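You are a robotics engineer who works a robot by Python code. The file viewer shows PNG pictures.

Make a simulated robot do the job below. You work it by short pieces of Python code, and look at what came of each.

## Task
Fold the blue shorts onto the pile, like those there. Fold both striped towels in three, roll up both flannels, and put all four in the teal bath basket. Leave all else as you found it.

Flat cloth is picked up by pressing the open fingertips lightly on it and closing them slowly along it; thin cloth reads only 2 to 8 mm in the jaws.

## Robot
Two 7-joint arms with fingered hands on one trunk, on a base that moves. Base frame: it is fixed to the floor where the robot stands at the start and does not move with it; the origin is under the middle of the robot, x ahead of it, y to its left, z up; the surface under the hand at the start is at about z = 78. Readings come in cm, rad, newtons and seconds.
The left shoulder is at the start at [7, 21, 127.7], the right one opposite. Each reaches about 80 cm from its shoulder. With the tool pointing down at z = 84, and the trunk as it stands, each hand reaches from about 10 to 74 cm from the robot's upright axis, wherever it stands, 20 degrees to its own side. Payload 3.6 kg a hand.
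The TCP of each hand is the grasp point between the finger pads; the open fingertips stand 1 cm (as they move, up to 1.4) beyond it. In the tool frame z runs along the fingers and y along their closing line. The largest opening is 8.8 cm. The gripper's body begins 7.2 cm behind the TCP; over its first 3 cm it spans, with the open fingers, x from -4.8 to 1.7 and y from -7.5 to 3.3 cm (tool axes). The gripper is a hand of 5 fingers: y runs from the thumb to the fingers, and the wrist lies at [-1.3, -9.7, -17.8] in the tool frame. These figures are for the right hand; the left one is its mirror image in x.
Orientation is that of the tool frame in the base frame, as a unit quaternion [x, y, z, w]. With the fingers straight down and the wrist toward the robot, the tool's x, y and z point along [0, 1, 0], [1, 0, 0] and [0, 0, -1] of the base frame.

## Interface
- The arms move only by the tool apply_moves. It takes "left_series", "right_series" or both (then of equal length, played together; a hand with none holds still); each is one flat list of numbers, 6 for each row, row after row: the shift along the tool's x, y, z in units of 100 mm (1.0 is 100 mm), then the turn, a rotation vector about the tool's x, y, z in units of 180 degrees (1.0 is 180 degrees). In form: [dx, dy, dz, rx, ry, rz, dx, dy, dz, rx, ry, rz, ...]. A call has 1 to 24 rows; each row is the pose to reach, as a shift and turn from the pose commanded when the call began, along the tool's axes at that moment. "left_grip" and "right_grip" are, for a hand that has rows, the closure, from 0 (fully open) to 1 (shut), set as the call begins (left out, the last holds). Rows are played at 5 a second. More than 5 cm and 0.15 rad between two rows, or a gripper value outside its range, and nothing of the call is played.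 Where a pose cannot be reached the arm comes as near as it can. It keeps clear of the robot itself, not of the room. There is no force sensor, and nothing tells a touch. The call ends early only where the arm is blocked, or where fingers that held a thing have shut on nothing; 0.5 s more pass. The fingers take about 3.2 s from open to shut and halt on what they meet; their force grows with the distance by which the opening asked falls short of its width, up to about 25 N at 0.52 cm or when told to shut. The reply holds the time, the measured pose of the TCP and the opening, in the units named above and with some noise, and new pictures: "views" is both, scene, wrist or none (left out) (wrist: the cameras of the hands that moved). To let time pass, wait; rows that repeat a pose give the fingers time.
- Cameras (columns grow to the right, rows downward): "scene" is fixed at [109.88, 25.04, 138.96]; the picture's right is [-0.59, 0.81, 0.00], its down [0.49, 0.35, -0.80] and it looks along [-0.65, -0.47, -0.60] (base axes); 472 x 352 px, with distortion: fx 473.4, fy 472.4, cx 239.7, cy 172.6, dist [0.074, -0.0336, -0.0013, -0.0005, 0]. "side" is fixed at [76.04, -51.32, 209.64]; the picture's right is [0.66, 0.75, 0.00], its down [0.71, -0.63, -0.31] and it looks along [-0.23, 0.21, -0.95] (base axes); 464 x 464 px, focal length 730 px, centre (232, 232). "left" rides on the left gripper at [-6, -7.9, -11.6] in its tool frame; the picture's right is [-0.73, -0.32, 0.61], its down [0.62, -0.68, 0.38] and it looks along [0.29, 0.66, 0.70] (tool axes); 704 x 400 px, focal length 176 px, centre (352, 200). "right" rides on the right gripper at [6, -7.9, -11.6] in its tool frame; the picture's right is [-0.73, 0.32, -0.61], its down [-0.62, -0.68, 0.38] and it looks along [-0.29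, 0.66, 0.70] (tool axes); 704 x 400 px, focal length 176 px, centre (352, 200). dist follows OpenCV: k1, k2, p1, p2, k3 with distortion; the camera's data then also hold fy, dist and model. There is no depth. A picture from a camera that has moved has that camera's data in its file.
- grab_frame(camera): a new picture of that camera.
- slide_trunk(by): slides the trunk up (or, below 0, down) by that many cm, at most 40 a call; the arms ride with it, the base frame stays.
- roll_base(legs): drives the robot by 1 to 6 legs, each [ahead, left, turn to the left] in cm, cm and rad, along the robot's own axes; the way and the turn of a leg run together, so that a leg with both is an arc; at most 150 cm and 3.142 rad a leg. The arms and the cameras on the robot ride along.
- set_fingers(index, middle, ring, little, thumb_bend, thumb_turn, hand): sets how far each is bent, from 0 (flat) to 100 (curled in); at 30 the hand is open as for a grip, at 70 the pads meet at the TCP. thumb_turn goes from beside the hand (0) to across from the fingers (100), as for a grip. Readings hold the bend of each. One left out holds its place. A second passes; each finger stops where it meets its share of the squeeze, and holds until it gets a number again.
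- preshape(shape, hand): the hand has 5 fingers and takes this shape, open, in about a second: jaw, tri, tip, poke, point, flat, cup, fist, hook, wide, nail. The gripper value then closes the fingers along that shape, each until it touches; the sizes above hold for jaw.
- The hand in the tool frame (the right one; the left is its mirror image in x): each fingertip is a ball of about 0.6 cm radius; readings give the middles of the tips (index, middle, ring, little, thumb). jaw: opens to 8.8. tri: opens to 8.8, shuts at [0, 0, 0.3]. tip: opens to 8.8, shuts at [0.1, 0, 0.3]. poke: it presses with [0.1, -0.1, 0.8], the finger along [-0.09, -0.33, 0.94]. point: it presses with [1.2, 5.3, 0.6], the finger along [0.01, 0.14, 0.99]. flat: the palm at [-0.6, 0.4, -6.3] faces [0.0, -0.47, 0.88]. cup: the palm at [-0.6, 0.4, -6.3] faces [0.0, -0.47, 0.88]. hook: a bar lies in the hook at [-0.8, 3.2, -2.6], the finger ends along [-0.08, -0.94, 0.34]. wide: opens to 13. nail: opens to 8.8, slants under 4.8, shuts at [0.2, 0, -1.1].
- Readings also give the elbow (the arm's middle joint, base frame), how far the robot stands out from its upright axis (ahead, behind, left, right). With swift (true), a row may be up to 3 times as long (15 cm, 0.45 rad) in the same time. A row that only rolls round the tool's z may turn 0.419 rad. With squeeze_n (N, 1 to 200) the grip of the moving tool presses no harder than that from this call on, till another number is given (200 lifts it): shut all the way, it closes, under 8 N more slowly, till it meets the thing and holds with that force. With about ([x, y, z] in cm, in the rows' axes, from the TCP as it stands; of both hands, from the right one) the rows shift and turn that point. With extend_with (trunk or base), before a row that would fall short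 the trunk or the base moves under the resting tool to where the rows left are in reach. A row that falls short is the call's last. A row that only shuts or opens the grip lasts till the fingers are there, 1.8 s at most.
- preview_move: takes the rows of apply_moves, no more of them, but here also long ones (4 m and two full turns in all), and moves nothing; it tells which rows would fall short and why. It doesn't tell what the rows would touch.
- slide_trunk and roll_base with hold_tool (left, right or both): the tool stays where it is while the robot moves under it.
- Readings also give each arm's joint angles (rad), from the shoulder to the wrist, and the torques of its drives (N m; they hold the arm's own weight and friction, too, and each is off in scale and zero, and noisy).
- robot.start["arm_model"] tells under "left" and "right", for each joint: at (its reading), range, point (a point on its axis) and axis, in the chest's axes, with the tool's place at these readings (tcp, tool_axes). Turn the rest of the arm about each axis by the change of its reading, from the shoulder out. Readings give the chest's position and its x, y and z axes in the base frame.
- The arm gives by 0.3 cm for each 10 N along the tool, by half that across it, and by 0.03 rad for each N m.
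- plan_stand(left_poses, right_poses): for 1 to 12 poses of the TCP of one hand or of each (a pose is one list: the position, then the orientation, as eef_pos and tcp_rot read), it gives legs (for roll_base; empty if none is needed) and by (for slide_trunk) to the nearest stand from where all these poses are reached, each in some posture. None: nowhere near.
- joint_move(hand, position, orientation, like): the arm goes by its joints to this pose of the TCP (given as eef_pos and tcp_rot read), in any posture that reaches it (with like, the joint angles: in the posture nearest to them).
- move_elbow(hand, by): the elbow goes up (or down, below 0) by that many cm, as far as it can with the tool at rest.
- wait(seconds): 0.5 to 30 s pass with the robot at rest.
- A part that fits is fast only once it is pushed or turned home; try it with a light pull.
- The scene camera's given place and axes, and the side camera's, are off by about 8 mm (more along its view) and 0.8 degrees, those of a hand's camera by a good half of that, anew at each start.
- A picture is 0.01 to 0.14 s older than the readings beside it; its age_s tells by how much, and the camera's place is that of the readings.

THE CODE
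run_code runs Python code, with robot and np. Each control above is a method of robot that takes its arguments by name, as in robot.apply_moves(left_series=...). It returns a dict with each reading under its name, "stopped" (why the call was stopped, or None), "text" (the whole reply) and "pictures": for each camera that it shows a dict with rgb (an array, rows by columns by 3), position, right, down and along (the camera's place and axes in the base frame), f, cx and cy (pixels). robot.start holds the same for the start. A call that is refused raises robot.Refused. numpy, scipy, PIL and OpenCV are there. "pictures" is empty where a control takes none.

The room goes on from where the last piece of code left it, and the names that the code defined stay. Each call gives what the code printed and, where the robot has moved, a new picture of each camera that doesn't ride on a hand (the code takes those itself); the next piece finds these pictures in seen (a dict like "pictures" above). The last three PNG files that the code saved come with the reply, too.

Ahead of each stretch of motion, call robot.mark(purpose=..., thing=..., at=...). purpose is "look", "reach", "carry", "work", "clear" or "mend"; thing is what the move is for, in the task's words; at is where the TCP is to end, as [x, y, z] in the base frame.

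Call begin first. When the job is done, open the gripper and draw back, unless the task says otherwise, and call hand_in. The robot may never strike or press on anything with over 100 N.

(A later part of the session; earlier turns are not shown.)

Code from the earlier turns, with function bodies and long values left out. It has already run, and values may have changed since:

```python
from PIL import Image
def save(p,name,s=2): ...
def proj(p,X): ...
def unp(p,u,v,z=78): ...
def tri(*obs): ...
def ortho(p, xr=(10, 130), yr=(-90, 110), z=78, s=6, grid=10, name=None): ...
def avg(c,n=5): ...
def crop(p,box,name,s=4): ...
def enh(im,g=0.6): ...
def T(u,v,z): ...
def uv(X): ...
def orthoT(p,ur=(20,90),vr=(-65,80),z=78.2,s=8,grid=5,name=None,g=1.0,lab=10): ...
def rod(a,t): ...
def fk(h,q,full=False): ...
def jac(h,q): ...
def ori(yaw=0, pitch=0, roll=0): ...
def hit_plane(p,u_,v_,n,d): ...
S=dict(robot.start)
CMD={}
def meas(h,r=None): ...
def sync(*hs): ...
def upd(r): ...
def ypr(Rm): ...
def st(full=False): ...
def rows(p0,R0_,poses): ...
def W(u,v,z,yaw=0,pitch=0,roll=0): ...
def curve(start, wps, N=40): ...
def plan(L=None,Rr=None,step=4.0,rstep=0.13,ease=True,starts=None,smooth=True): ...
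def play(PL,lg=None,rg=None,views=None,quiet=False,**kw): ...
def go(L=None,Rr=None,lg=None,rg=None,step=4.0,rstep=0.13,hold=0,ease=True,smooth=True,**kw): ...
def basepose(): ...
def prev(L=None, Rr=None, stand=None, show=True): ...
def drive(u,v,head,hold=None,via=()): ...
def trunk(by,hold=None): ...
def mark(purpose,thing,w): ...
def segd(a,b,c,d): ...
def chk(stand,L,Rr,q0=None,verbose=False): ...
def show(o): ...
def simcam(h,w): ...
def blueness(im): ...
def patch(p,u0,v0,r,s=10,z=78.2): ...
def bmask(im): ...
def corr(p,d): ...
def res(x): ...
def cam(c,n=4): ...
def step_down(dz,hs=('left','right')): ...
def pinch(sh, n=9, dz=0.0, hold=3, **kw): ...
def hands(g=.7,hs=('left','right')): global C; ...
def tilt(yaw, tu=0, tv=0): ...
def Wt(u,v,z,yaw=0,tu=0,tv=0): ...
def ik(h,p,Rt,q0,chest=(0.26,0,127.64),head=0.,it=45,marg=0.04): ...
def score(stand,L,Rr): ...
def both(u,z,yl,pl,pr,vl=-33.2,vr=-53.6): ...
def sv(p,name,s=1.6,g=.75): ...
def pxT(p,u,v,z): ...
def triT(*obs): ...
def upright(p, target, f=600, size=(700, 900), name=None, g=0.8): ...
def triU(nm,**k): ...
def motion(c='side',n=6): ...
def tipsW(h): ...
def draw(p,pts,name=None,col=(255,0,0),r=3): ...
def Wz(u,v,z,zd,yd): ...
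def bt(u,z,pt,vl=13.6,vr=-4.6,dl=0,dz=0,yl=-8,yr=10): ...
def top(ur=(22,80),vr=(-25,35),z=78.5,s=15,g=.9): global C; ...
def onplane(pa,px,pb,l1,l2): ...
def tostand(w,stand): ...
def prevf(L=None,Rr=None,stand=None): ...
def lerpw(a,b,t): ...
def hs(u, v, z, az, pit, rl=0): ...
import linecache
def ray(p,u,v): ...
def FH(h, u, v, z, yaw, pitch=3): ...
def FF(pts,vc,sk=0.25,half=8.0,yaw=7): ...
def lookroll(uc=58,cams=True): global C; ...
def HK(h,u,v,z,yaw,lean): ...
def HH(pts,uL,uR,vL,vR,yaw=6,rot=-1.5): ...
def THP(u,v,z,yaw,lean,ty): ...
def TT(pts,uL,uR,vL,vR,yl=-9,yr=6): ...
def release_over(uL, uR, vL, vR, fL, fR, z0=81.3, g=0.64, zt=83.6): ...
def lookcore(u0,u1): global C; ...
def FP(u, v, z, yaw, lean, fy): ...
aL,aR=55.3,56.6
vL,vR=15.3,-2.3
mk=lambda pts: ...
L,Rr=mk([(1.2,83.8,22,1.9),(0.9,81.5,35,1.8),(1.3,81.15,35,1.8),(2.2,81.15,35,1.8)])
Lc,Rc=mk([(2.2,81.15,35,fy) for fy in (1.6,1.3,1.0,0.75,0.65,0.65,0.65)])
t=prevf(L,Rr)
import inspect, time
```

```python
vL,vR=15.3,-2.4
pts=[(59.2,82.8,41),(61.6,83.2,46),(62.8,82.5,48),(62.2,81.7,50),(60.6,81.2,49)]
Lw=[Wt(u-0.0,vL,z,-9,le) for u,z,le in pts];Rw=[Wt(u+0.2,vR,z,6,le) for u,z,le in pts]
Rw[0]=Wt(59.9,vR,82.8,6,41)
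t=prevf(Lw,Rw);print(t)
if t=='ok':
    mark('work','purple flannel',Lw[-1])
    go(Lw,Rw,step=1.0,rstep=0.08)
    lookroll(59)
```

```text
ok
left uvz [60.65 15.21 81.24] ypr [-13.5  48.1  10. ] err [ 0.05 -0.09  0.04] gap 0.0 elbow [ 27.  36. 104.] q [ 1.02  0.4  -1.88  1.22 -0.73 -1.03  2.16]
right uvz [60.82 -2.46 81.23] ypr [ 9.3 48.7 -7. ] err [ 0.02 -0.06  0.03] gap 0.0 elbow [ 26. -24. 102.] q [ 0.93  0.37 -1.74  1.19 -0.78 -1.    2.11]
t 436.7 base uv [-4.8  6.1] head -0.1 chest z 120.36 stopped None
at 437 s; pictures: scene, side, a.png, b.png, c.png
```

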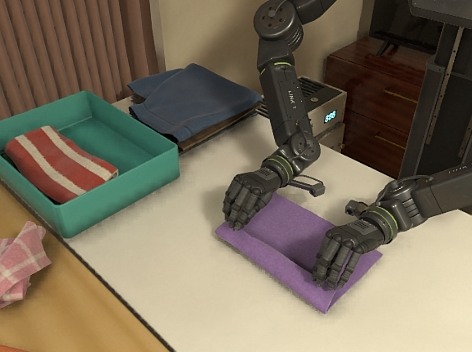

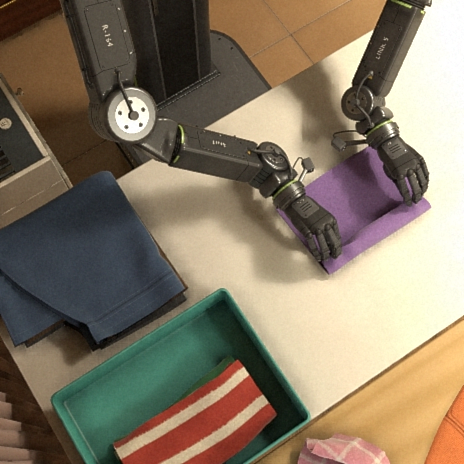

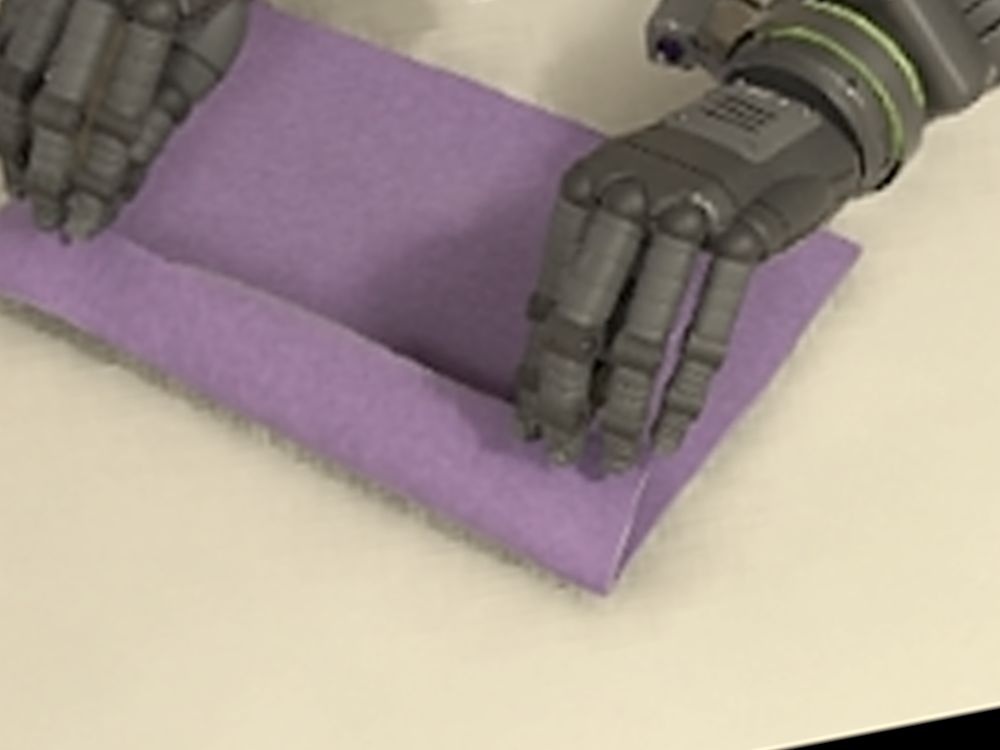

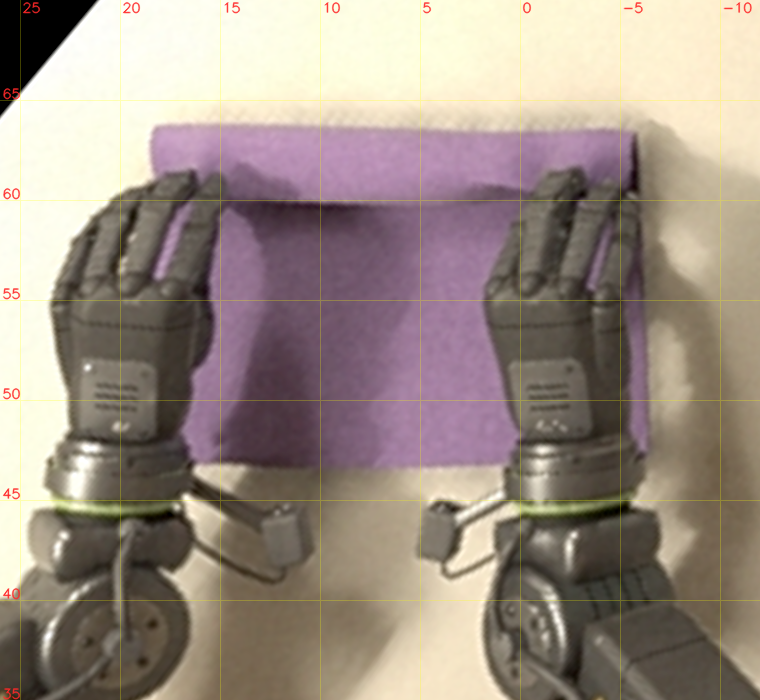

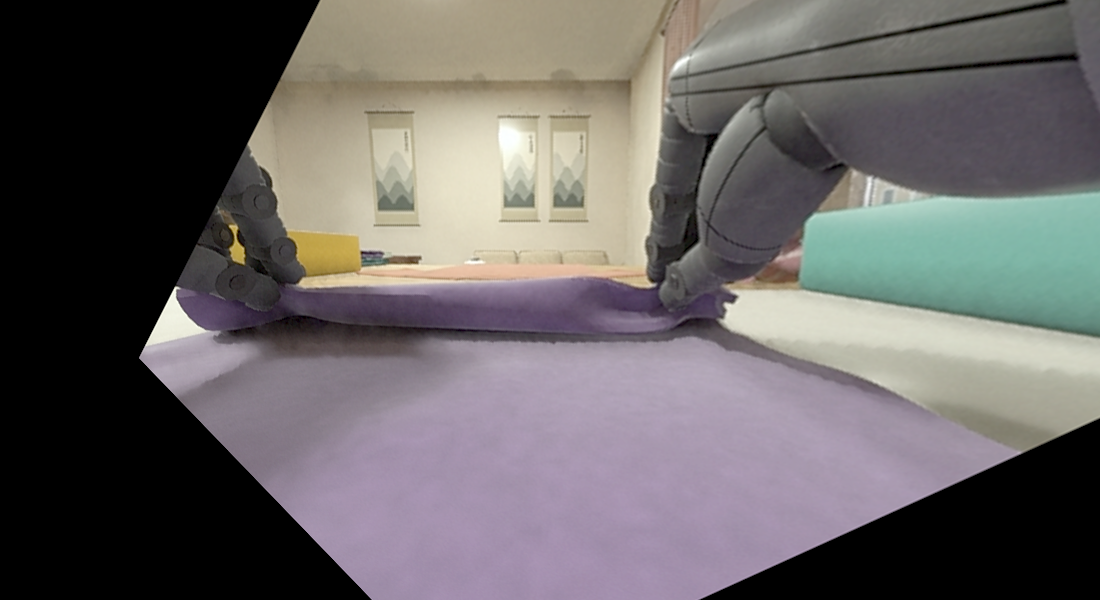

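```python
mark('reach','purple flannel',THP(60.6,vL,83.6,-9,-4,-2.3))
release_over(60.6,60.8,vL,vR,63.6,63.5,z0=81.15,g=0.68)
lookroll(60)
```

```text
ok
left uvz [62.95 14.78 83.73] ypr [-9.  -4.1 -0.7] err [ 0.06 -0.16 -0.01] gap 2.83 elbow [ 32.  32. 114.] q [ 1.41  0.26 -1.95  0.95  1.24 -0.67  0.83]
right uvz [62.86 -2.15 83.81] ypr [ 6.3 -4.   0.4] err [0.06 0.01 0.07] gap 2.94 elbow [ 32. -20. 112.] q [ 1.31  0.26 -1.72  0.94  1.04 -0.8   0.84]
t 440.1 base uv [-4.8  6.1] head -0.1 chest z 120.22 stopped None
at 440 s; pictures: scene, side, a.png, b.png, c.png
```

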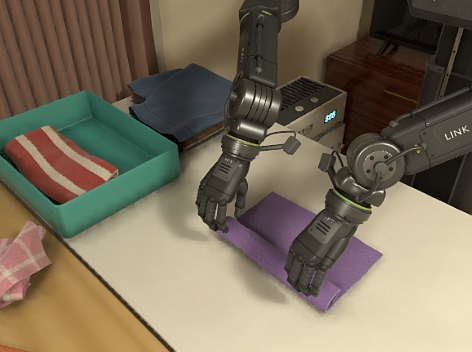

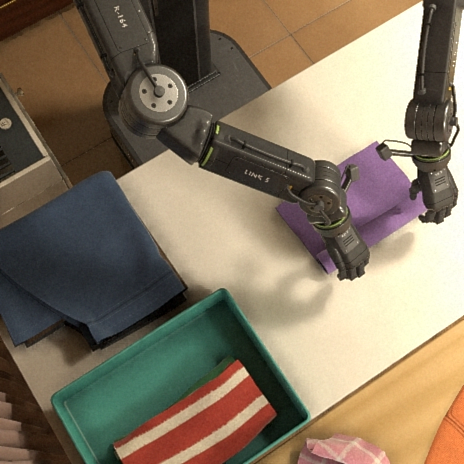

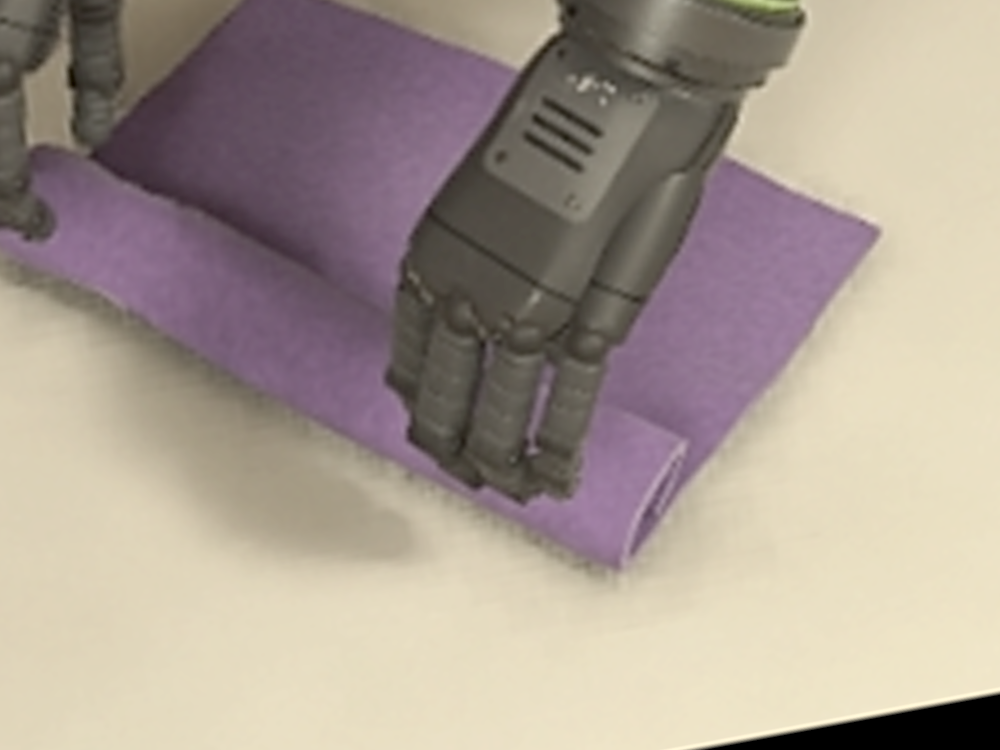

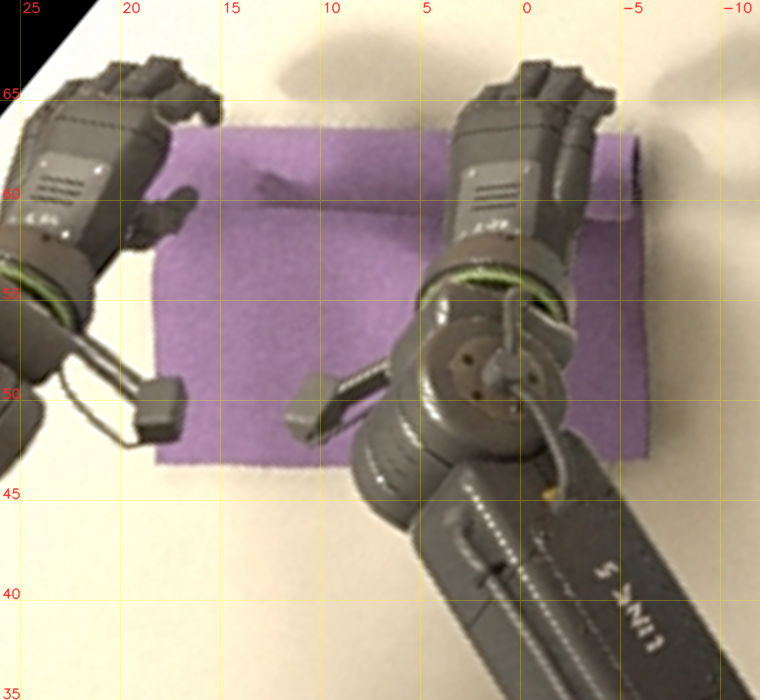

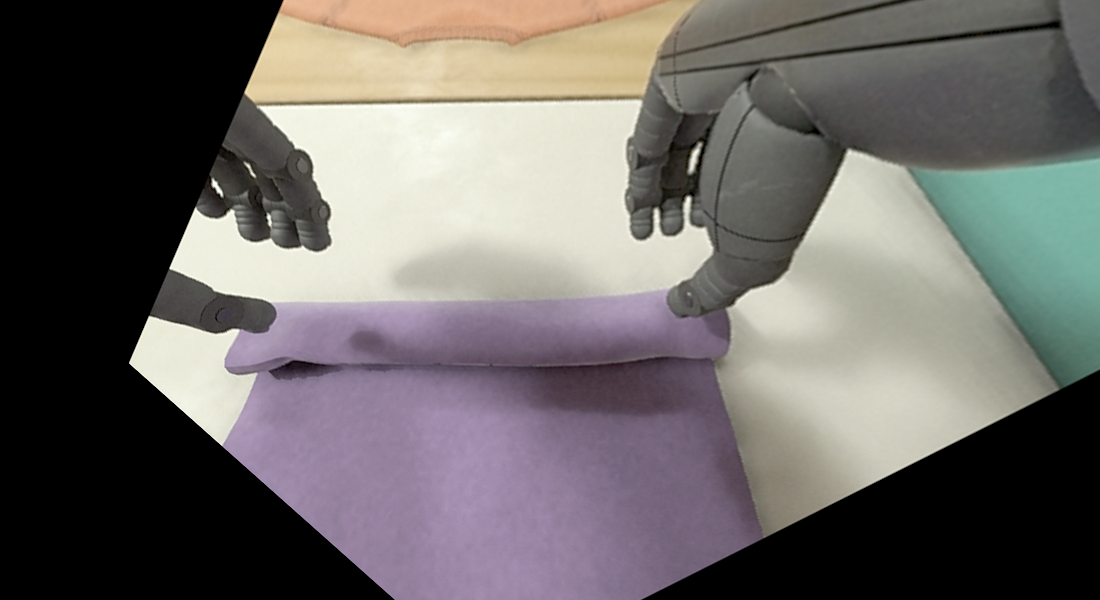

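```python
lookcore(53,68)
print(np.round([uv(p) for p in tipsW('left')],2));print(np.round([uv(p) for p in tipsW('right')],2))
```

```text
[[64.8  13.93 83.33]
 [65.03 15.35 83.3 ]
 [65.31 16.86 83.63]
 [65.75 18.03 84.54]
 [60.88 15.12 83.58]]
[[64.75 -1.4  83.31]
 [64.94 -2.94 83.37]
 [65.14 -4.25 83.7 ]
 [65.45 -5.5  84.7 ]
 [60.69 -2.45 83.75]]
at 440 s; pictures: a.png, b.png, c.png
```

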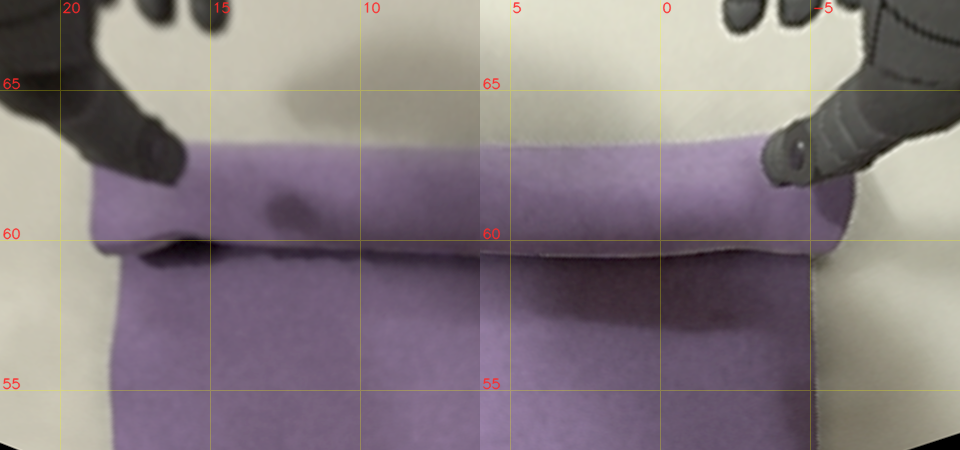

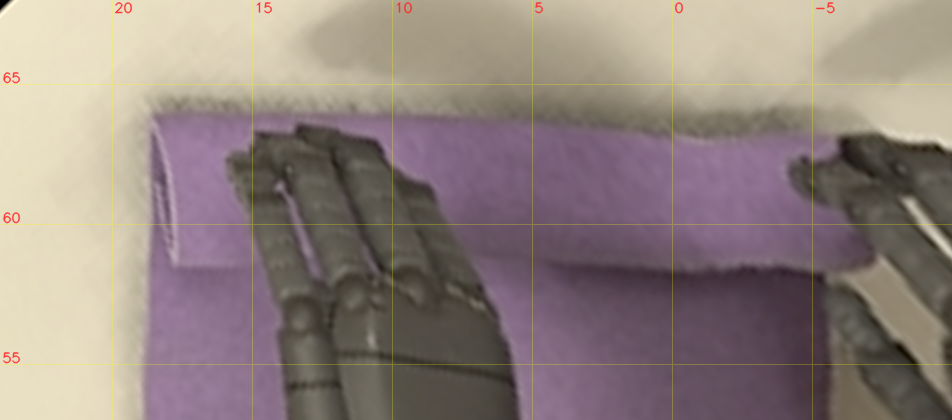

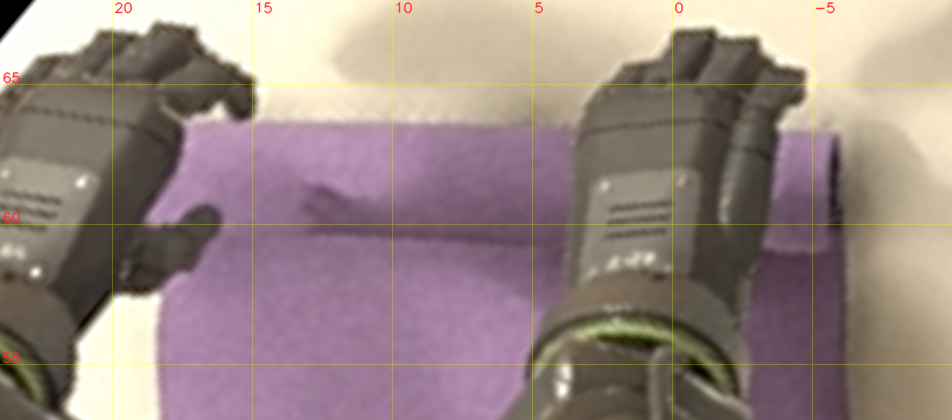

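```python
ks=[k for k in linecache.cache if not k.startswith('/')]
def holding(h):
    t=np.array(S[h+'_fingertips']);return t[4,1]<-0.3
def pinch_fold(fL,fR,vL,vR,ins=2.7,zt=79.28,g=0.66,z1=81.3,le0=-10):
    L=[THP(fL-ins+.15,vL,z1,-9,le0+2,-2.2),THP(fL-ins,vL,zt,-9,le0,-2.2)]
    Rr=[THP(fR-ins+.15,vR,z1,6,le0+2,-2.2),THP(fR-ins,vR,zt,6,le0,-2.2)]
    seq=((le0,-2.05),(le0-1,-1.8),(le0-2,-1.55),(le0-2,-1.3),(le0-2,-1.1),(le0-2,-1.0),(le0-2,-1.0),(le0-2,-1.0))
    Lc=[THP(fL-ins,vL,zt,-9,le,ty) for le,ty in seq];Rc=[THP(fR-ins,vR,zt,6,le,ty) for le,ty in seq]
    t=prevf(L+Lc[:6],Rr+Rc[:6]);print(t)
    if t!='ok':return False
    go(L,Rr,lg=g,rg=g,step=1.0,quiet=True)
    for h in('left','right'):print(h,[uv(x).round(1).tolist() for x in tipsW(h)])
    play({'left':Lc,'right':Rc},1.0,1.0,quiet=True);st(True)
    return holding('left') and holding('right')
mark('reach','purple flannel',THP(61.1,vL,79.28,-9,-10,-2.2))
ok=pinch_fold(63.8,63.35,15.3,-2.4);print(ok)
lookroll(60)
```

```text
ok
left [[65.3, 13.9, 78.7], [65.6, 15.4, 78.7], [65.8, 16.8, 78.8], [66.4, 17.9, 79.8], [61.2, 15.1, 79.4]]
right [[64.9, -1.4, 78.7], [65.1, -3.0, 78.6], [65.3, -4.2, 78.9], [65.8, -5.5, 79.9], [60.8, -2.5, 79.5]]
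left uvz [62.26 15.01 79.51] ypr [ -9.3 -11.7  -2.1] err [ 0.13 -0.14  0.14] gap 0.0 elbow [ 32.  28. 110.] q [ 1.27  0.13 -1.83  0.61  1.46 -0.74  0.46]
   bend [70.0, 71.0, 72.0, 72.0, 67.0, 100.0] tips [[-0.57, 0.28, 0.45], [0.75, 0.25, 0.39], [2.26, -0.06, 0.01], [3.57, -0.08, -0.99], [-0.23, -1.03, 0.26]] tau [14.45, -0.32, 2.82, -0.79, -0.2, -0.05, 0.08]
right uvz [61.8  -2.25 79.48] ypr [  6.5 -11.9   1.2] err [0.11 0.04 0.11] gap 0.0 elbow [ 31. -16. 109.] q [ 1.22  0.13 -1.64  0.64  1.22 -0.82  0.56]
   bend [70.0, 71.0, 72.0, 72.0, 66.0, 100.0] tips [[0.52, 0.14, 0.26], [-0.83, 0.31, 0.34], [-2.29, -0.12, -0.01], [-3.54, 0.01, -1.07], [0.06, -1.07, 0.36]] tau [14.76, 1.73, 2.73, 0.53, -0.37, -0.11, -0.17]
t 444.4 base uv [-4.8  6.1] head 0.0 chest z 120.23 stopped None
True
at 444 s; pictures: scene, side, a.png, b.png, c.png
```

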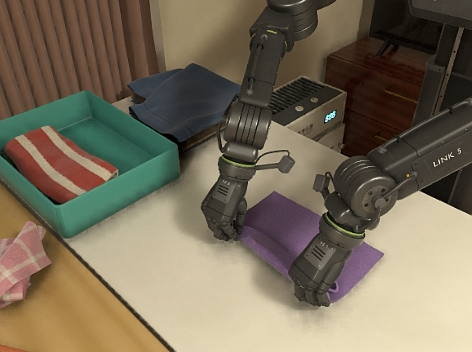

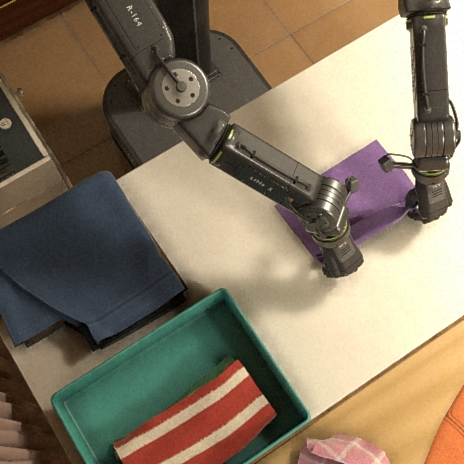

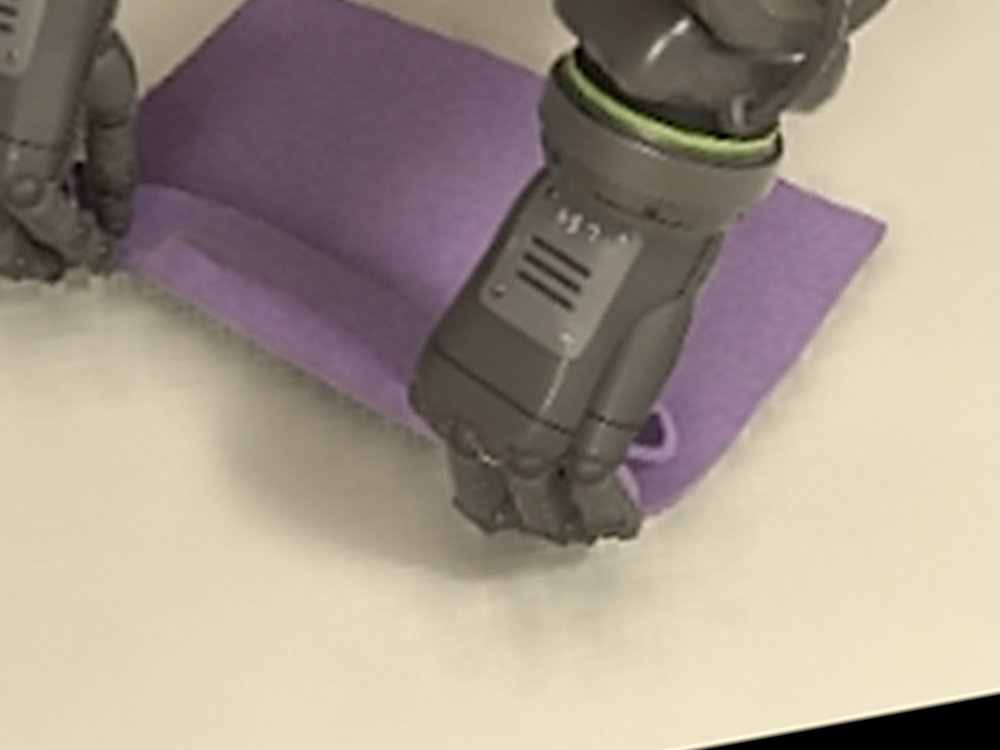

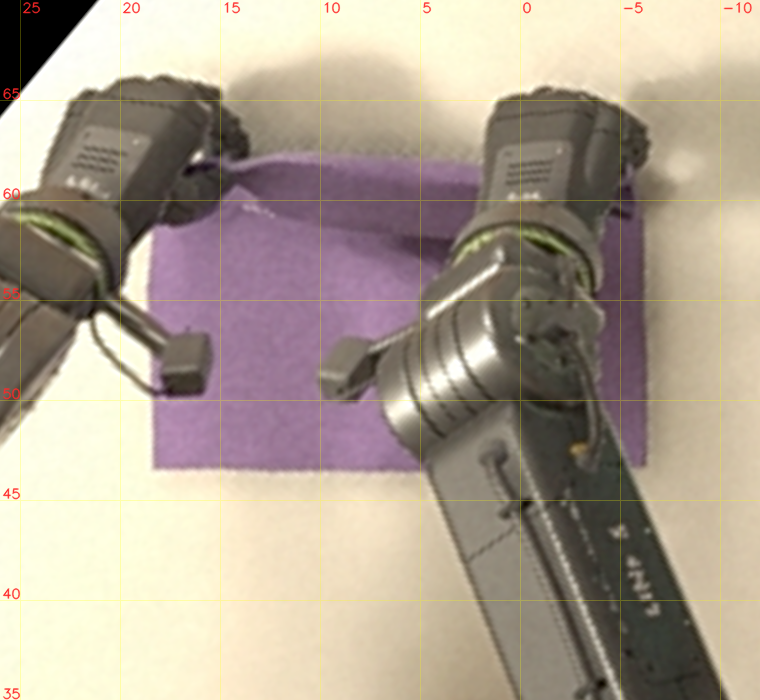

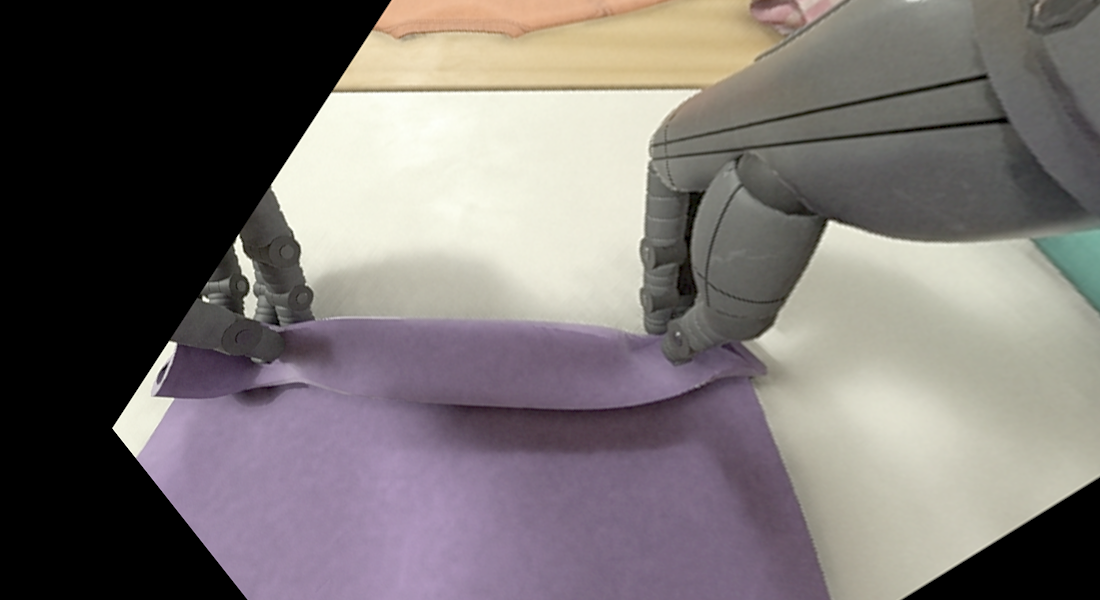

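```python
def flip(uL,uR,top=82.3,zend=80.3,lend=32,vL=None,vR=None):
    # arc from the present pinch to (uL,uR)
    out={}
    for h,ue,yw,vv in(('left',uL,-9,vL),('right',uR,6,vR)):
        p=uv(CMD[h][0]);u0=p[0];vv=p[1] if vv is None else vv
        w=[]
        for f,zz,lf in((0.07,79.4+(top-79.4)*.55,.13),(0.29,top-.2,.36),(0.57,top,.61),(0.84,zend+(top-zend)*.6,.86),(1,zend,1)):
            w.append(Wt(u0+(ue-u0)*f,p[1]+(vv-p[1])*f,zz,yw,-12+(lend+12)*lf))
        out[h]=w
    t=prevf(out['left'],out['right']);print(t)
    if t!='ok':return False
    mark('work',THING,out['left'][-1])
    go(out['left'],out['right'],step=1.0,rstep=0.09,quiet=True);st(True);return True
THING='purple flannel'
flip(55.3,55.0,vL=15.2,vR=-2.35)
lookroll(56)
```

```text
ok
left uvz [55.22 15.07 80.4 ] ypr [-10.4  31.6   5.4] err [-0.08 -0.13  0.1 ] gap 0.0 elbow [ 27.  40. 107.] q [ 1.13  0.51 -1.95  1.54 -0.32 -1.02  1.94]
   bend [66.0, 71.0, 72.0, 72.0, 69.0, 100.0] tips [[-0.59, 0.57, 0.4], [0.87, 0.11, 0.35], [2.26, -0.06, 0.01], [3.57, -0.08, -0.99], [-0.25, -0.82, 0.33]] tau [12.53, 0.52, 4.78, 0.97, -0.21, -0.39, 0.08]
right uvz [55.   -2.39 80.43] ypr [ 7.1 31.8 -3.8] err [ 0.   -0.04  0.13] gap 0.0 elbow [ 26. -28. 105.] q [ 1.02  0.51 -1.79  1.54 -0.35 -1.04  1.85]
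   bend [68.0, 68.0, 72.0, 72.0, 68.0, 100.0] tips [[0.47, 0.47, 0.42], [-0.89, 0.45, 0.52], [-2.29, -0.12, -0.01], [-3.54, 0.01, -1.07], [0.05, -0.95, 0.17]] tau [11.05, 1.25, 4.41, 2.0, -0.35, -0.42, -0.12]
t 447.4 base uv [-4.8  6.1] head -0.1 chest z 120.22 stopped None
at 448 s; pictures: scene, side, a.png, b.png, c.png
```

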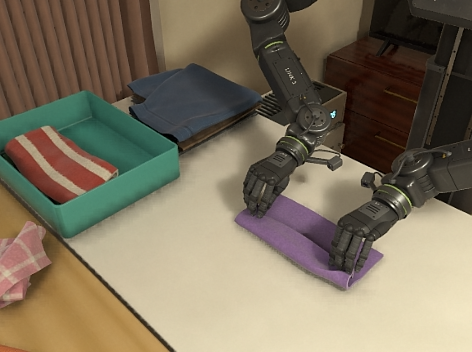

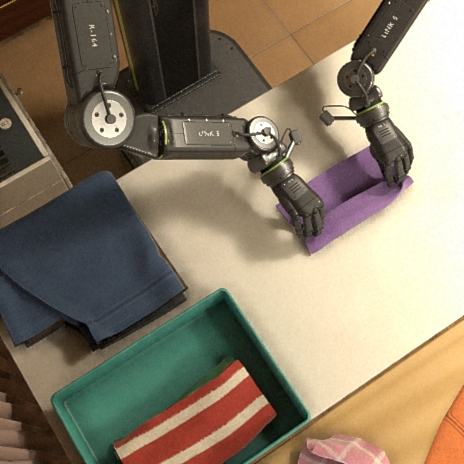

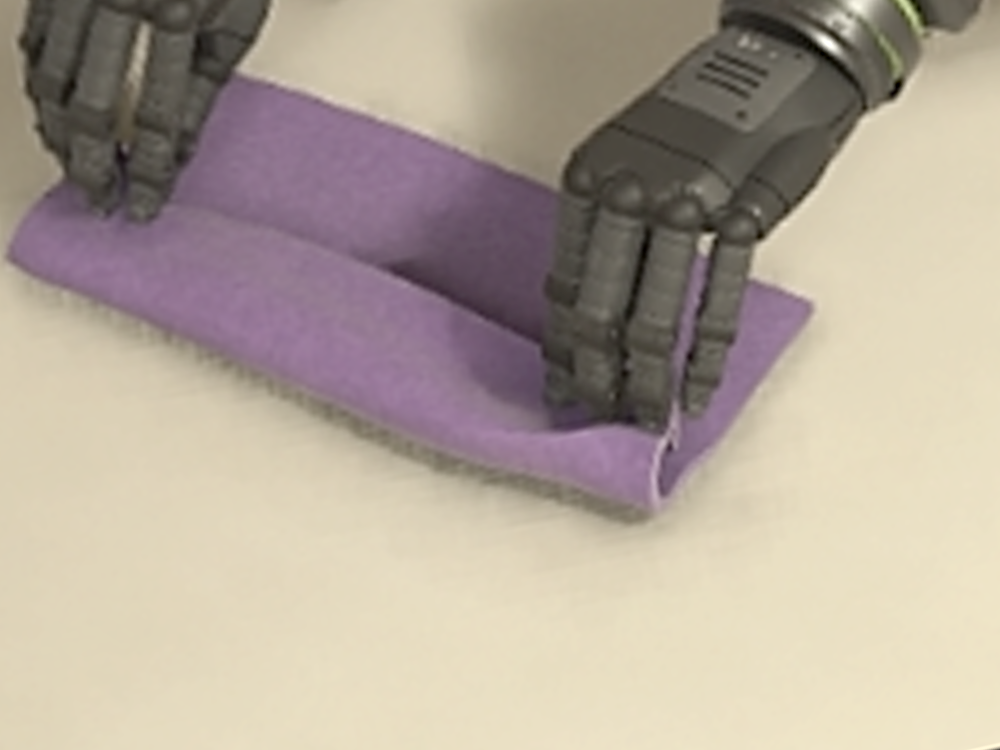

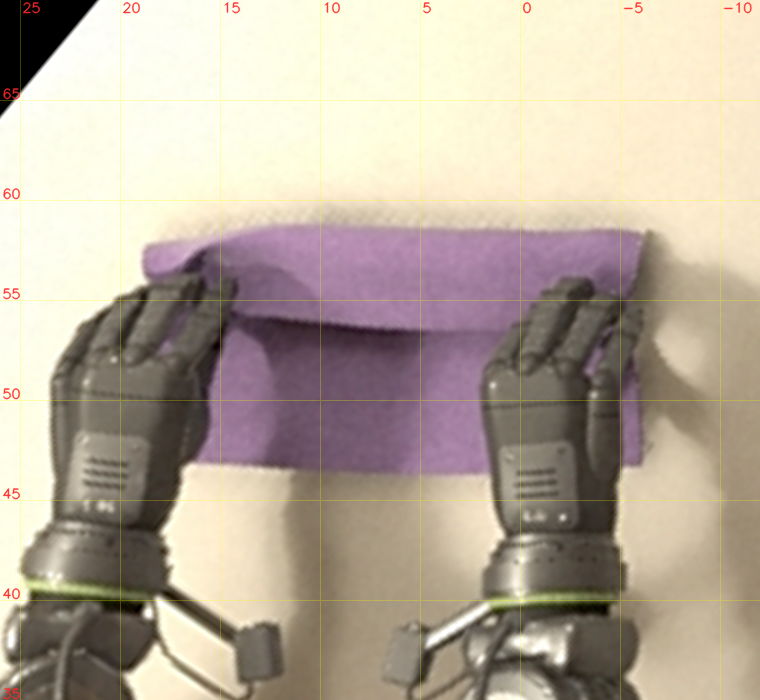

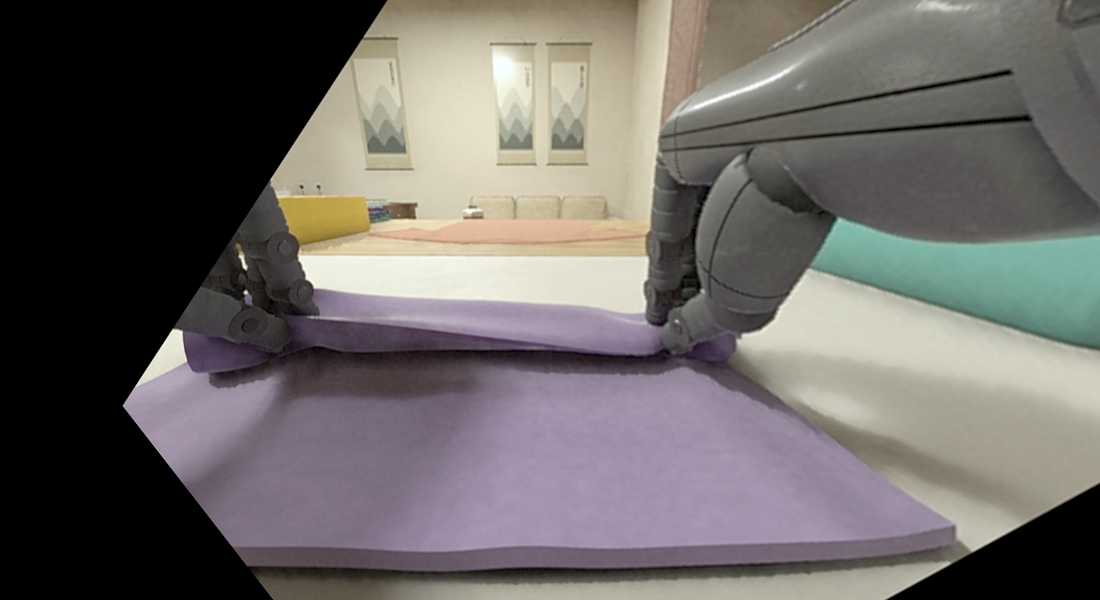

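```python
def release_press(fL,fR,zf=80.4,g=0.67,zt=83.3,drift=-0.1,hover=True,ins=2.9):
    PL={};HV={}
    for h,yw,f in(('left',-9,fL),('right',6,fR)):
        p,Rm=CMD[h];c=uv(p+Rm@np.array([0,.5,.3]));le0=np.degrees(np.arccos(-Rm[2,2]))
        seq=[(0.7,.88),(1.0,.65),(1.3,.42),(1.6,.22),(1.85,.08),(2.0,0),(2.0,0)]
        PL[h]=[FP(c[0]+drift*(i+1),c[1],c[2]+(zf-c[2])*min(1,(i+1)/3),yw,11+(le0-11)*k,fy) for i,(fy,k) in enumerate(seq)]
        ue=c[0]+drift*7;v_=uv(p)[1]
        HV[h]=[FP(ue-.1,c[1],zf+2.2,yw,9,2.0),FP(ue+1.2,c[1],zt+.6,yw,3,2.0),THP(f-ins,v_,zt,yw,-5,-2.2)]
    t=prevf(PL['left'][:6]+HV['left'],PL['right'][:6]+HV['right']);print(t)
    if t!='ok':return
    P2=plan(HV['left'],HV['right'],step=1.4,starts={h:PL[h][-1] for h in PL})
    mark('clear',THING,HV['left'][0])
    play({h:PL[h]+P2[h] for h in PL},g,g)
release_press(58.4,58.5)
lookroll(55)
```

```text
ok
left uvz [57.69 14.75 83.43] ypr [-9.1 -4.8 -1. ] err [ 0.   -0.11  0.02] gap 3.08 elbow [ 31.  36. 116.] q [ 1.46  0.39 -2.02  1.28  1.04 -0.72  1.13]
right uvz [57.85 -2.14 83.46] ypr [ 6.1 -5.   0.7] err [ 0.04 -0.02  0.05] gap 3.05 elbow [ 31. -24. 112.] q [ 1.31  0.39 -1.76  1.26  0.91 -0.88  1.07]
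t 451.5 base uv [-4.8  6.1] head -0.1 chest z 120.41 stopped None
at 452 s; pictures: scene, side, a.png, b.png, c.png
```

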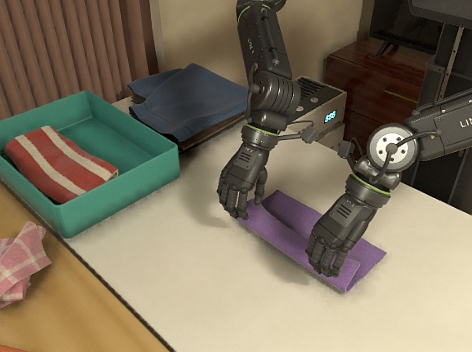

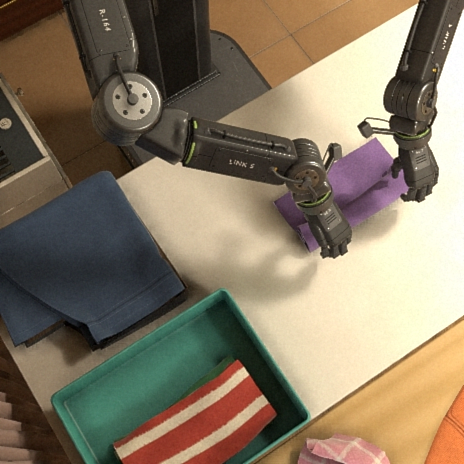

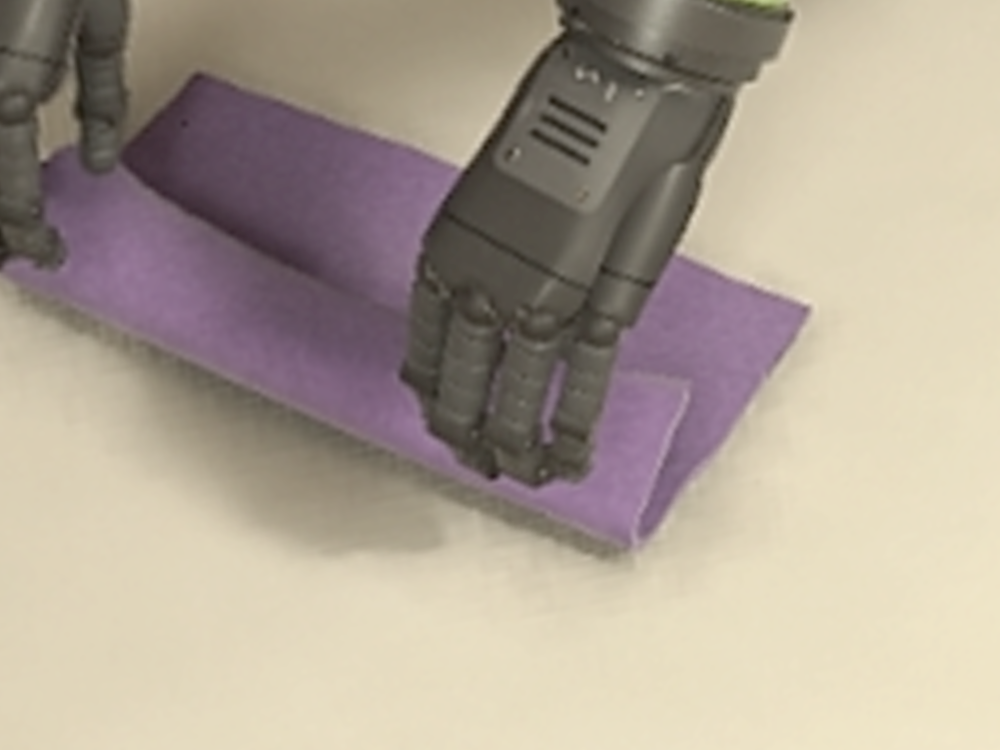

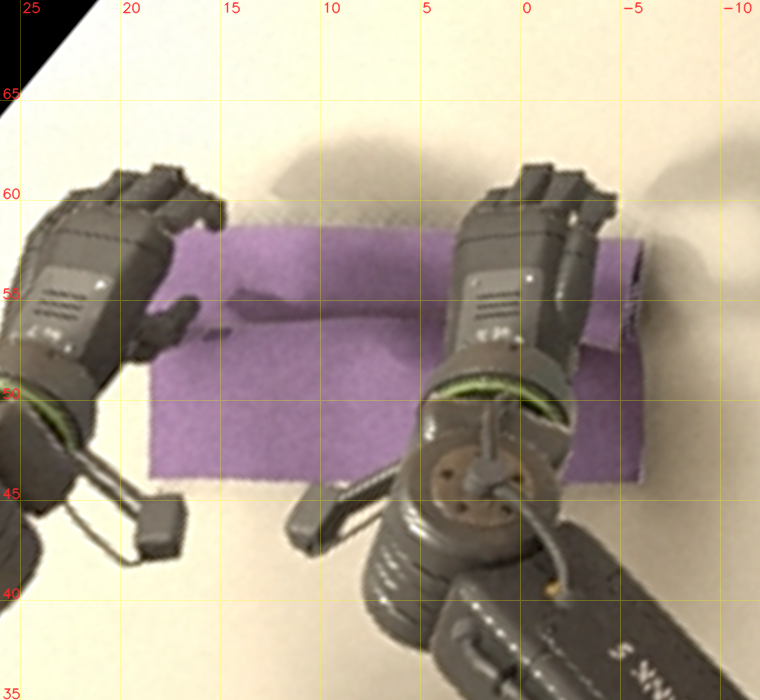

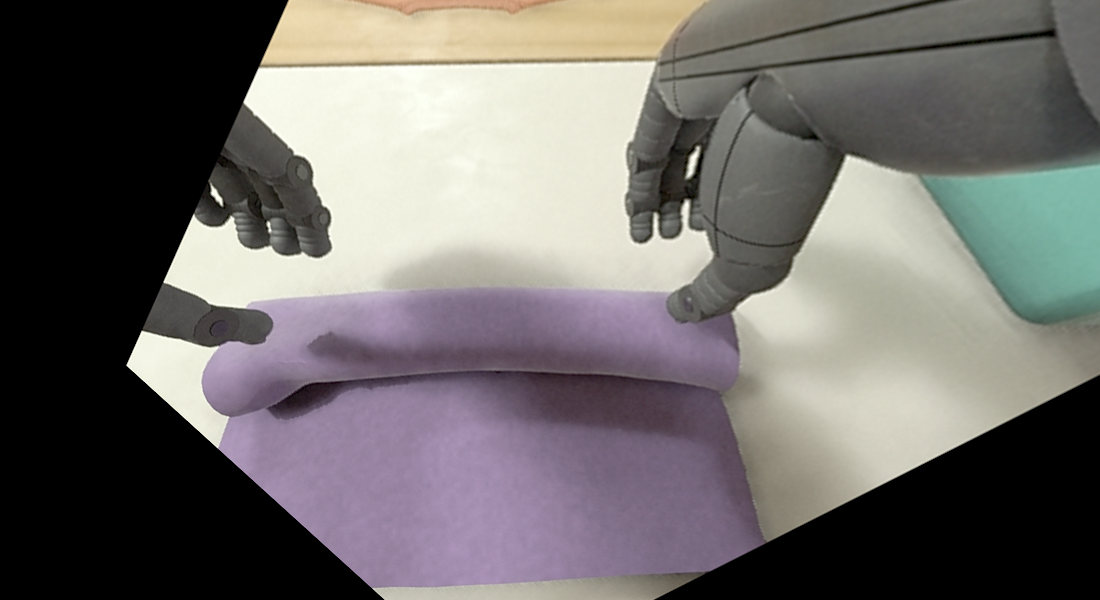

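```python
C={c:cam(c,6) for c in ('left','right','scene','side')}
a=orthoT(C['left'],(44,63),(6,22),z=79.8,s=30,name=None,g=.7);b=orthoT(C['right'],(44,63),(-10,6),z=79.8,s=30,name=None,g=.7)
Image.fromarray(np.hstack([a,b])).save('a.png')
upright(C['scene'],T(55,18,79.5),f=7000,size=(900,700),name='b.png',g=.7)
upright(C['side'],T(55,-6,79.5),f=9000,size=(900,700),name='c.png',g=.6)
```

```text
at 452 s; pictures: a.png, b.png, c.png
```

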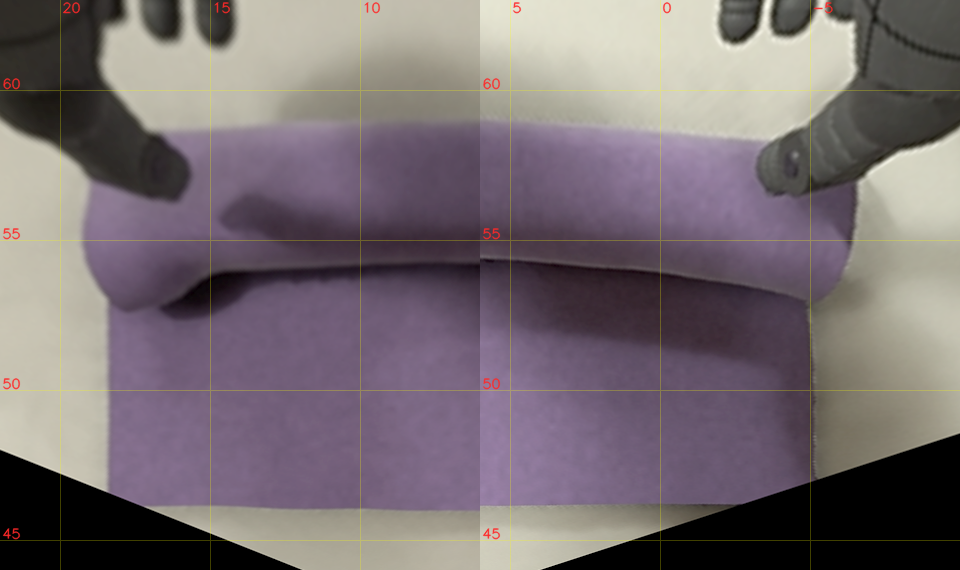

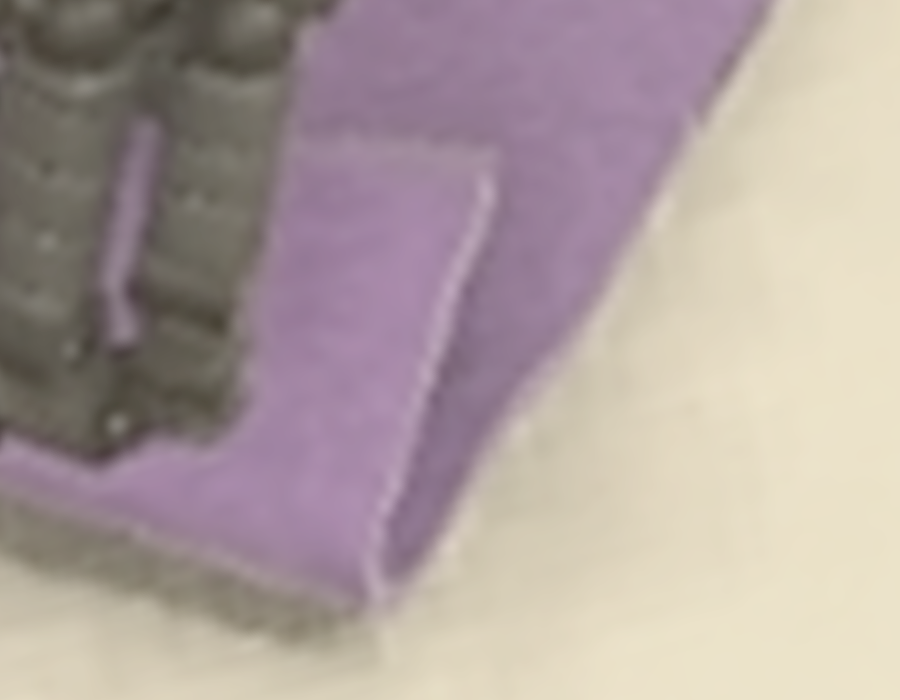

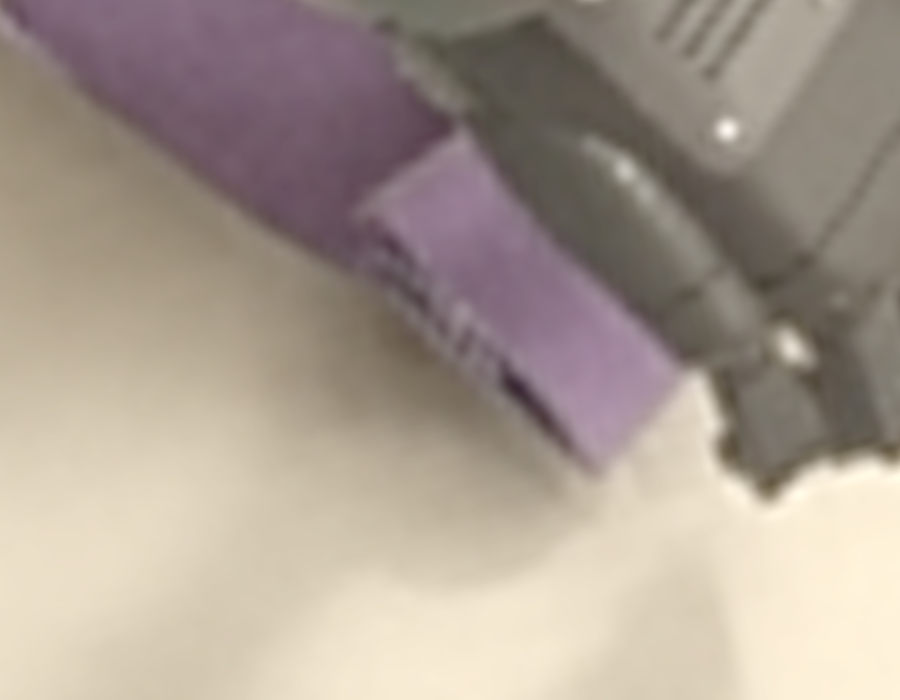

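```python
mark('reach',THING,THP(56,15.2,79.4,-9,-10,-2.2))
ok=pinch_fold(58.7,58.25,15.2,-2.4,ins=2.8,zt=79.35,z1=81.8);print(ok)
lookroll(55)
```

```text
ok
left [[60.0, 13.9, 78.8], [60.3, 15.3, 78.7], [60.4, 16.7, 79.0], [61.1, 18.0, 79.9], [56.1, 15.1, 79.6]]
right [[59.6, -1.5, 78.8], [59.9, -2.9, 78.8], [60.1, -4.3, 79.0], [60.6, -5.5, 80.0], [55.7, -2.5, 79.4]]
left uvz [56.99 14.83 79.6 ] ypr [ -9.2 -11.7  -2.1] err [ 0.07 -0.21  0.16] gap 0.0 elbow [ 32.  34. 114.] q [ 1.39  0.32 -2.02  1.1   1.26 -0.7   0.91]
   bend [66.0, 70.0, 72.0, 72.0, 68.0, 100.0] tips [[-0.44, 0.51, 0.43], [0.82, 0.39, 0.38], [2.27, -0.2, -0.01], [3.59, -0.04, -1.01], [0.05, -0.91, 0.33]] tau [14.19, 1.17, 3.49, -0.63, -0.31, -0.32, 0.07]
right uvz [56.57 -2.22 79.58] ypr [  6.3 -12.    1.4] err [0.08 0.07 0.14] gap 0.0 elbow [ 31. -22. 111.] q [ 1.26  0.33 -1.77  1.11  1.06 -0.86  0.93]
   bend [71.0, 71.0, 72.0, 72.0, 64.0, 100.0] tips [[0.55, -0.09, 0.24], [-0.87, 0.13, 0.27], [-2.36, -0.23, 0.03], [-3.59, 0.03, -0.96], [0.04, -1.54, 0.36]] tau [13.27, 2.14, 3.27, 0.3, -0.24, -0.46, -0.2]
t 455.6 base uv [-4.8  6.1] head -0.1 chest z 120.3 stopped None
True
at 456 s; pictures: scene, side, a.png, b.png, c.png
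```

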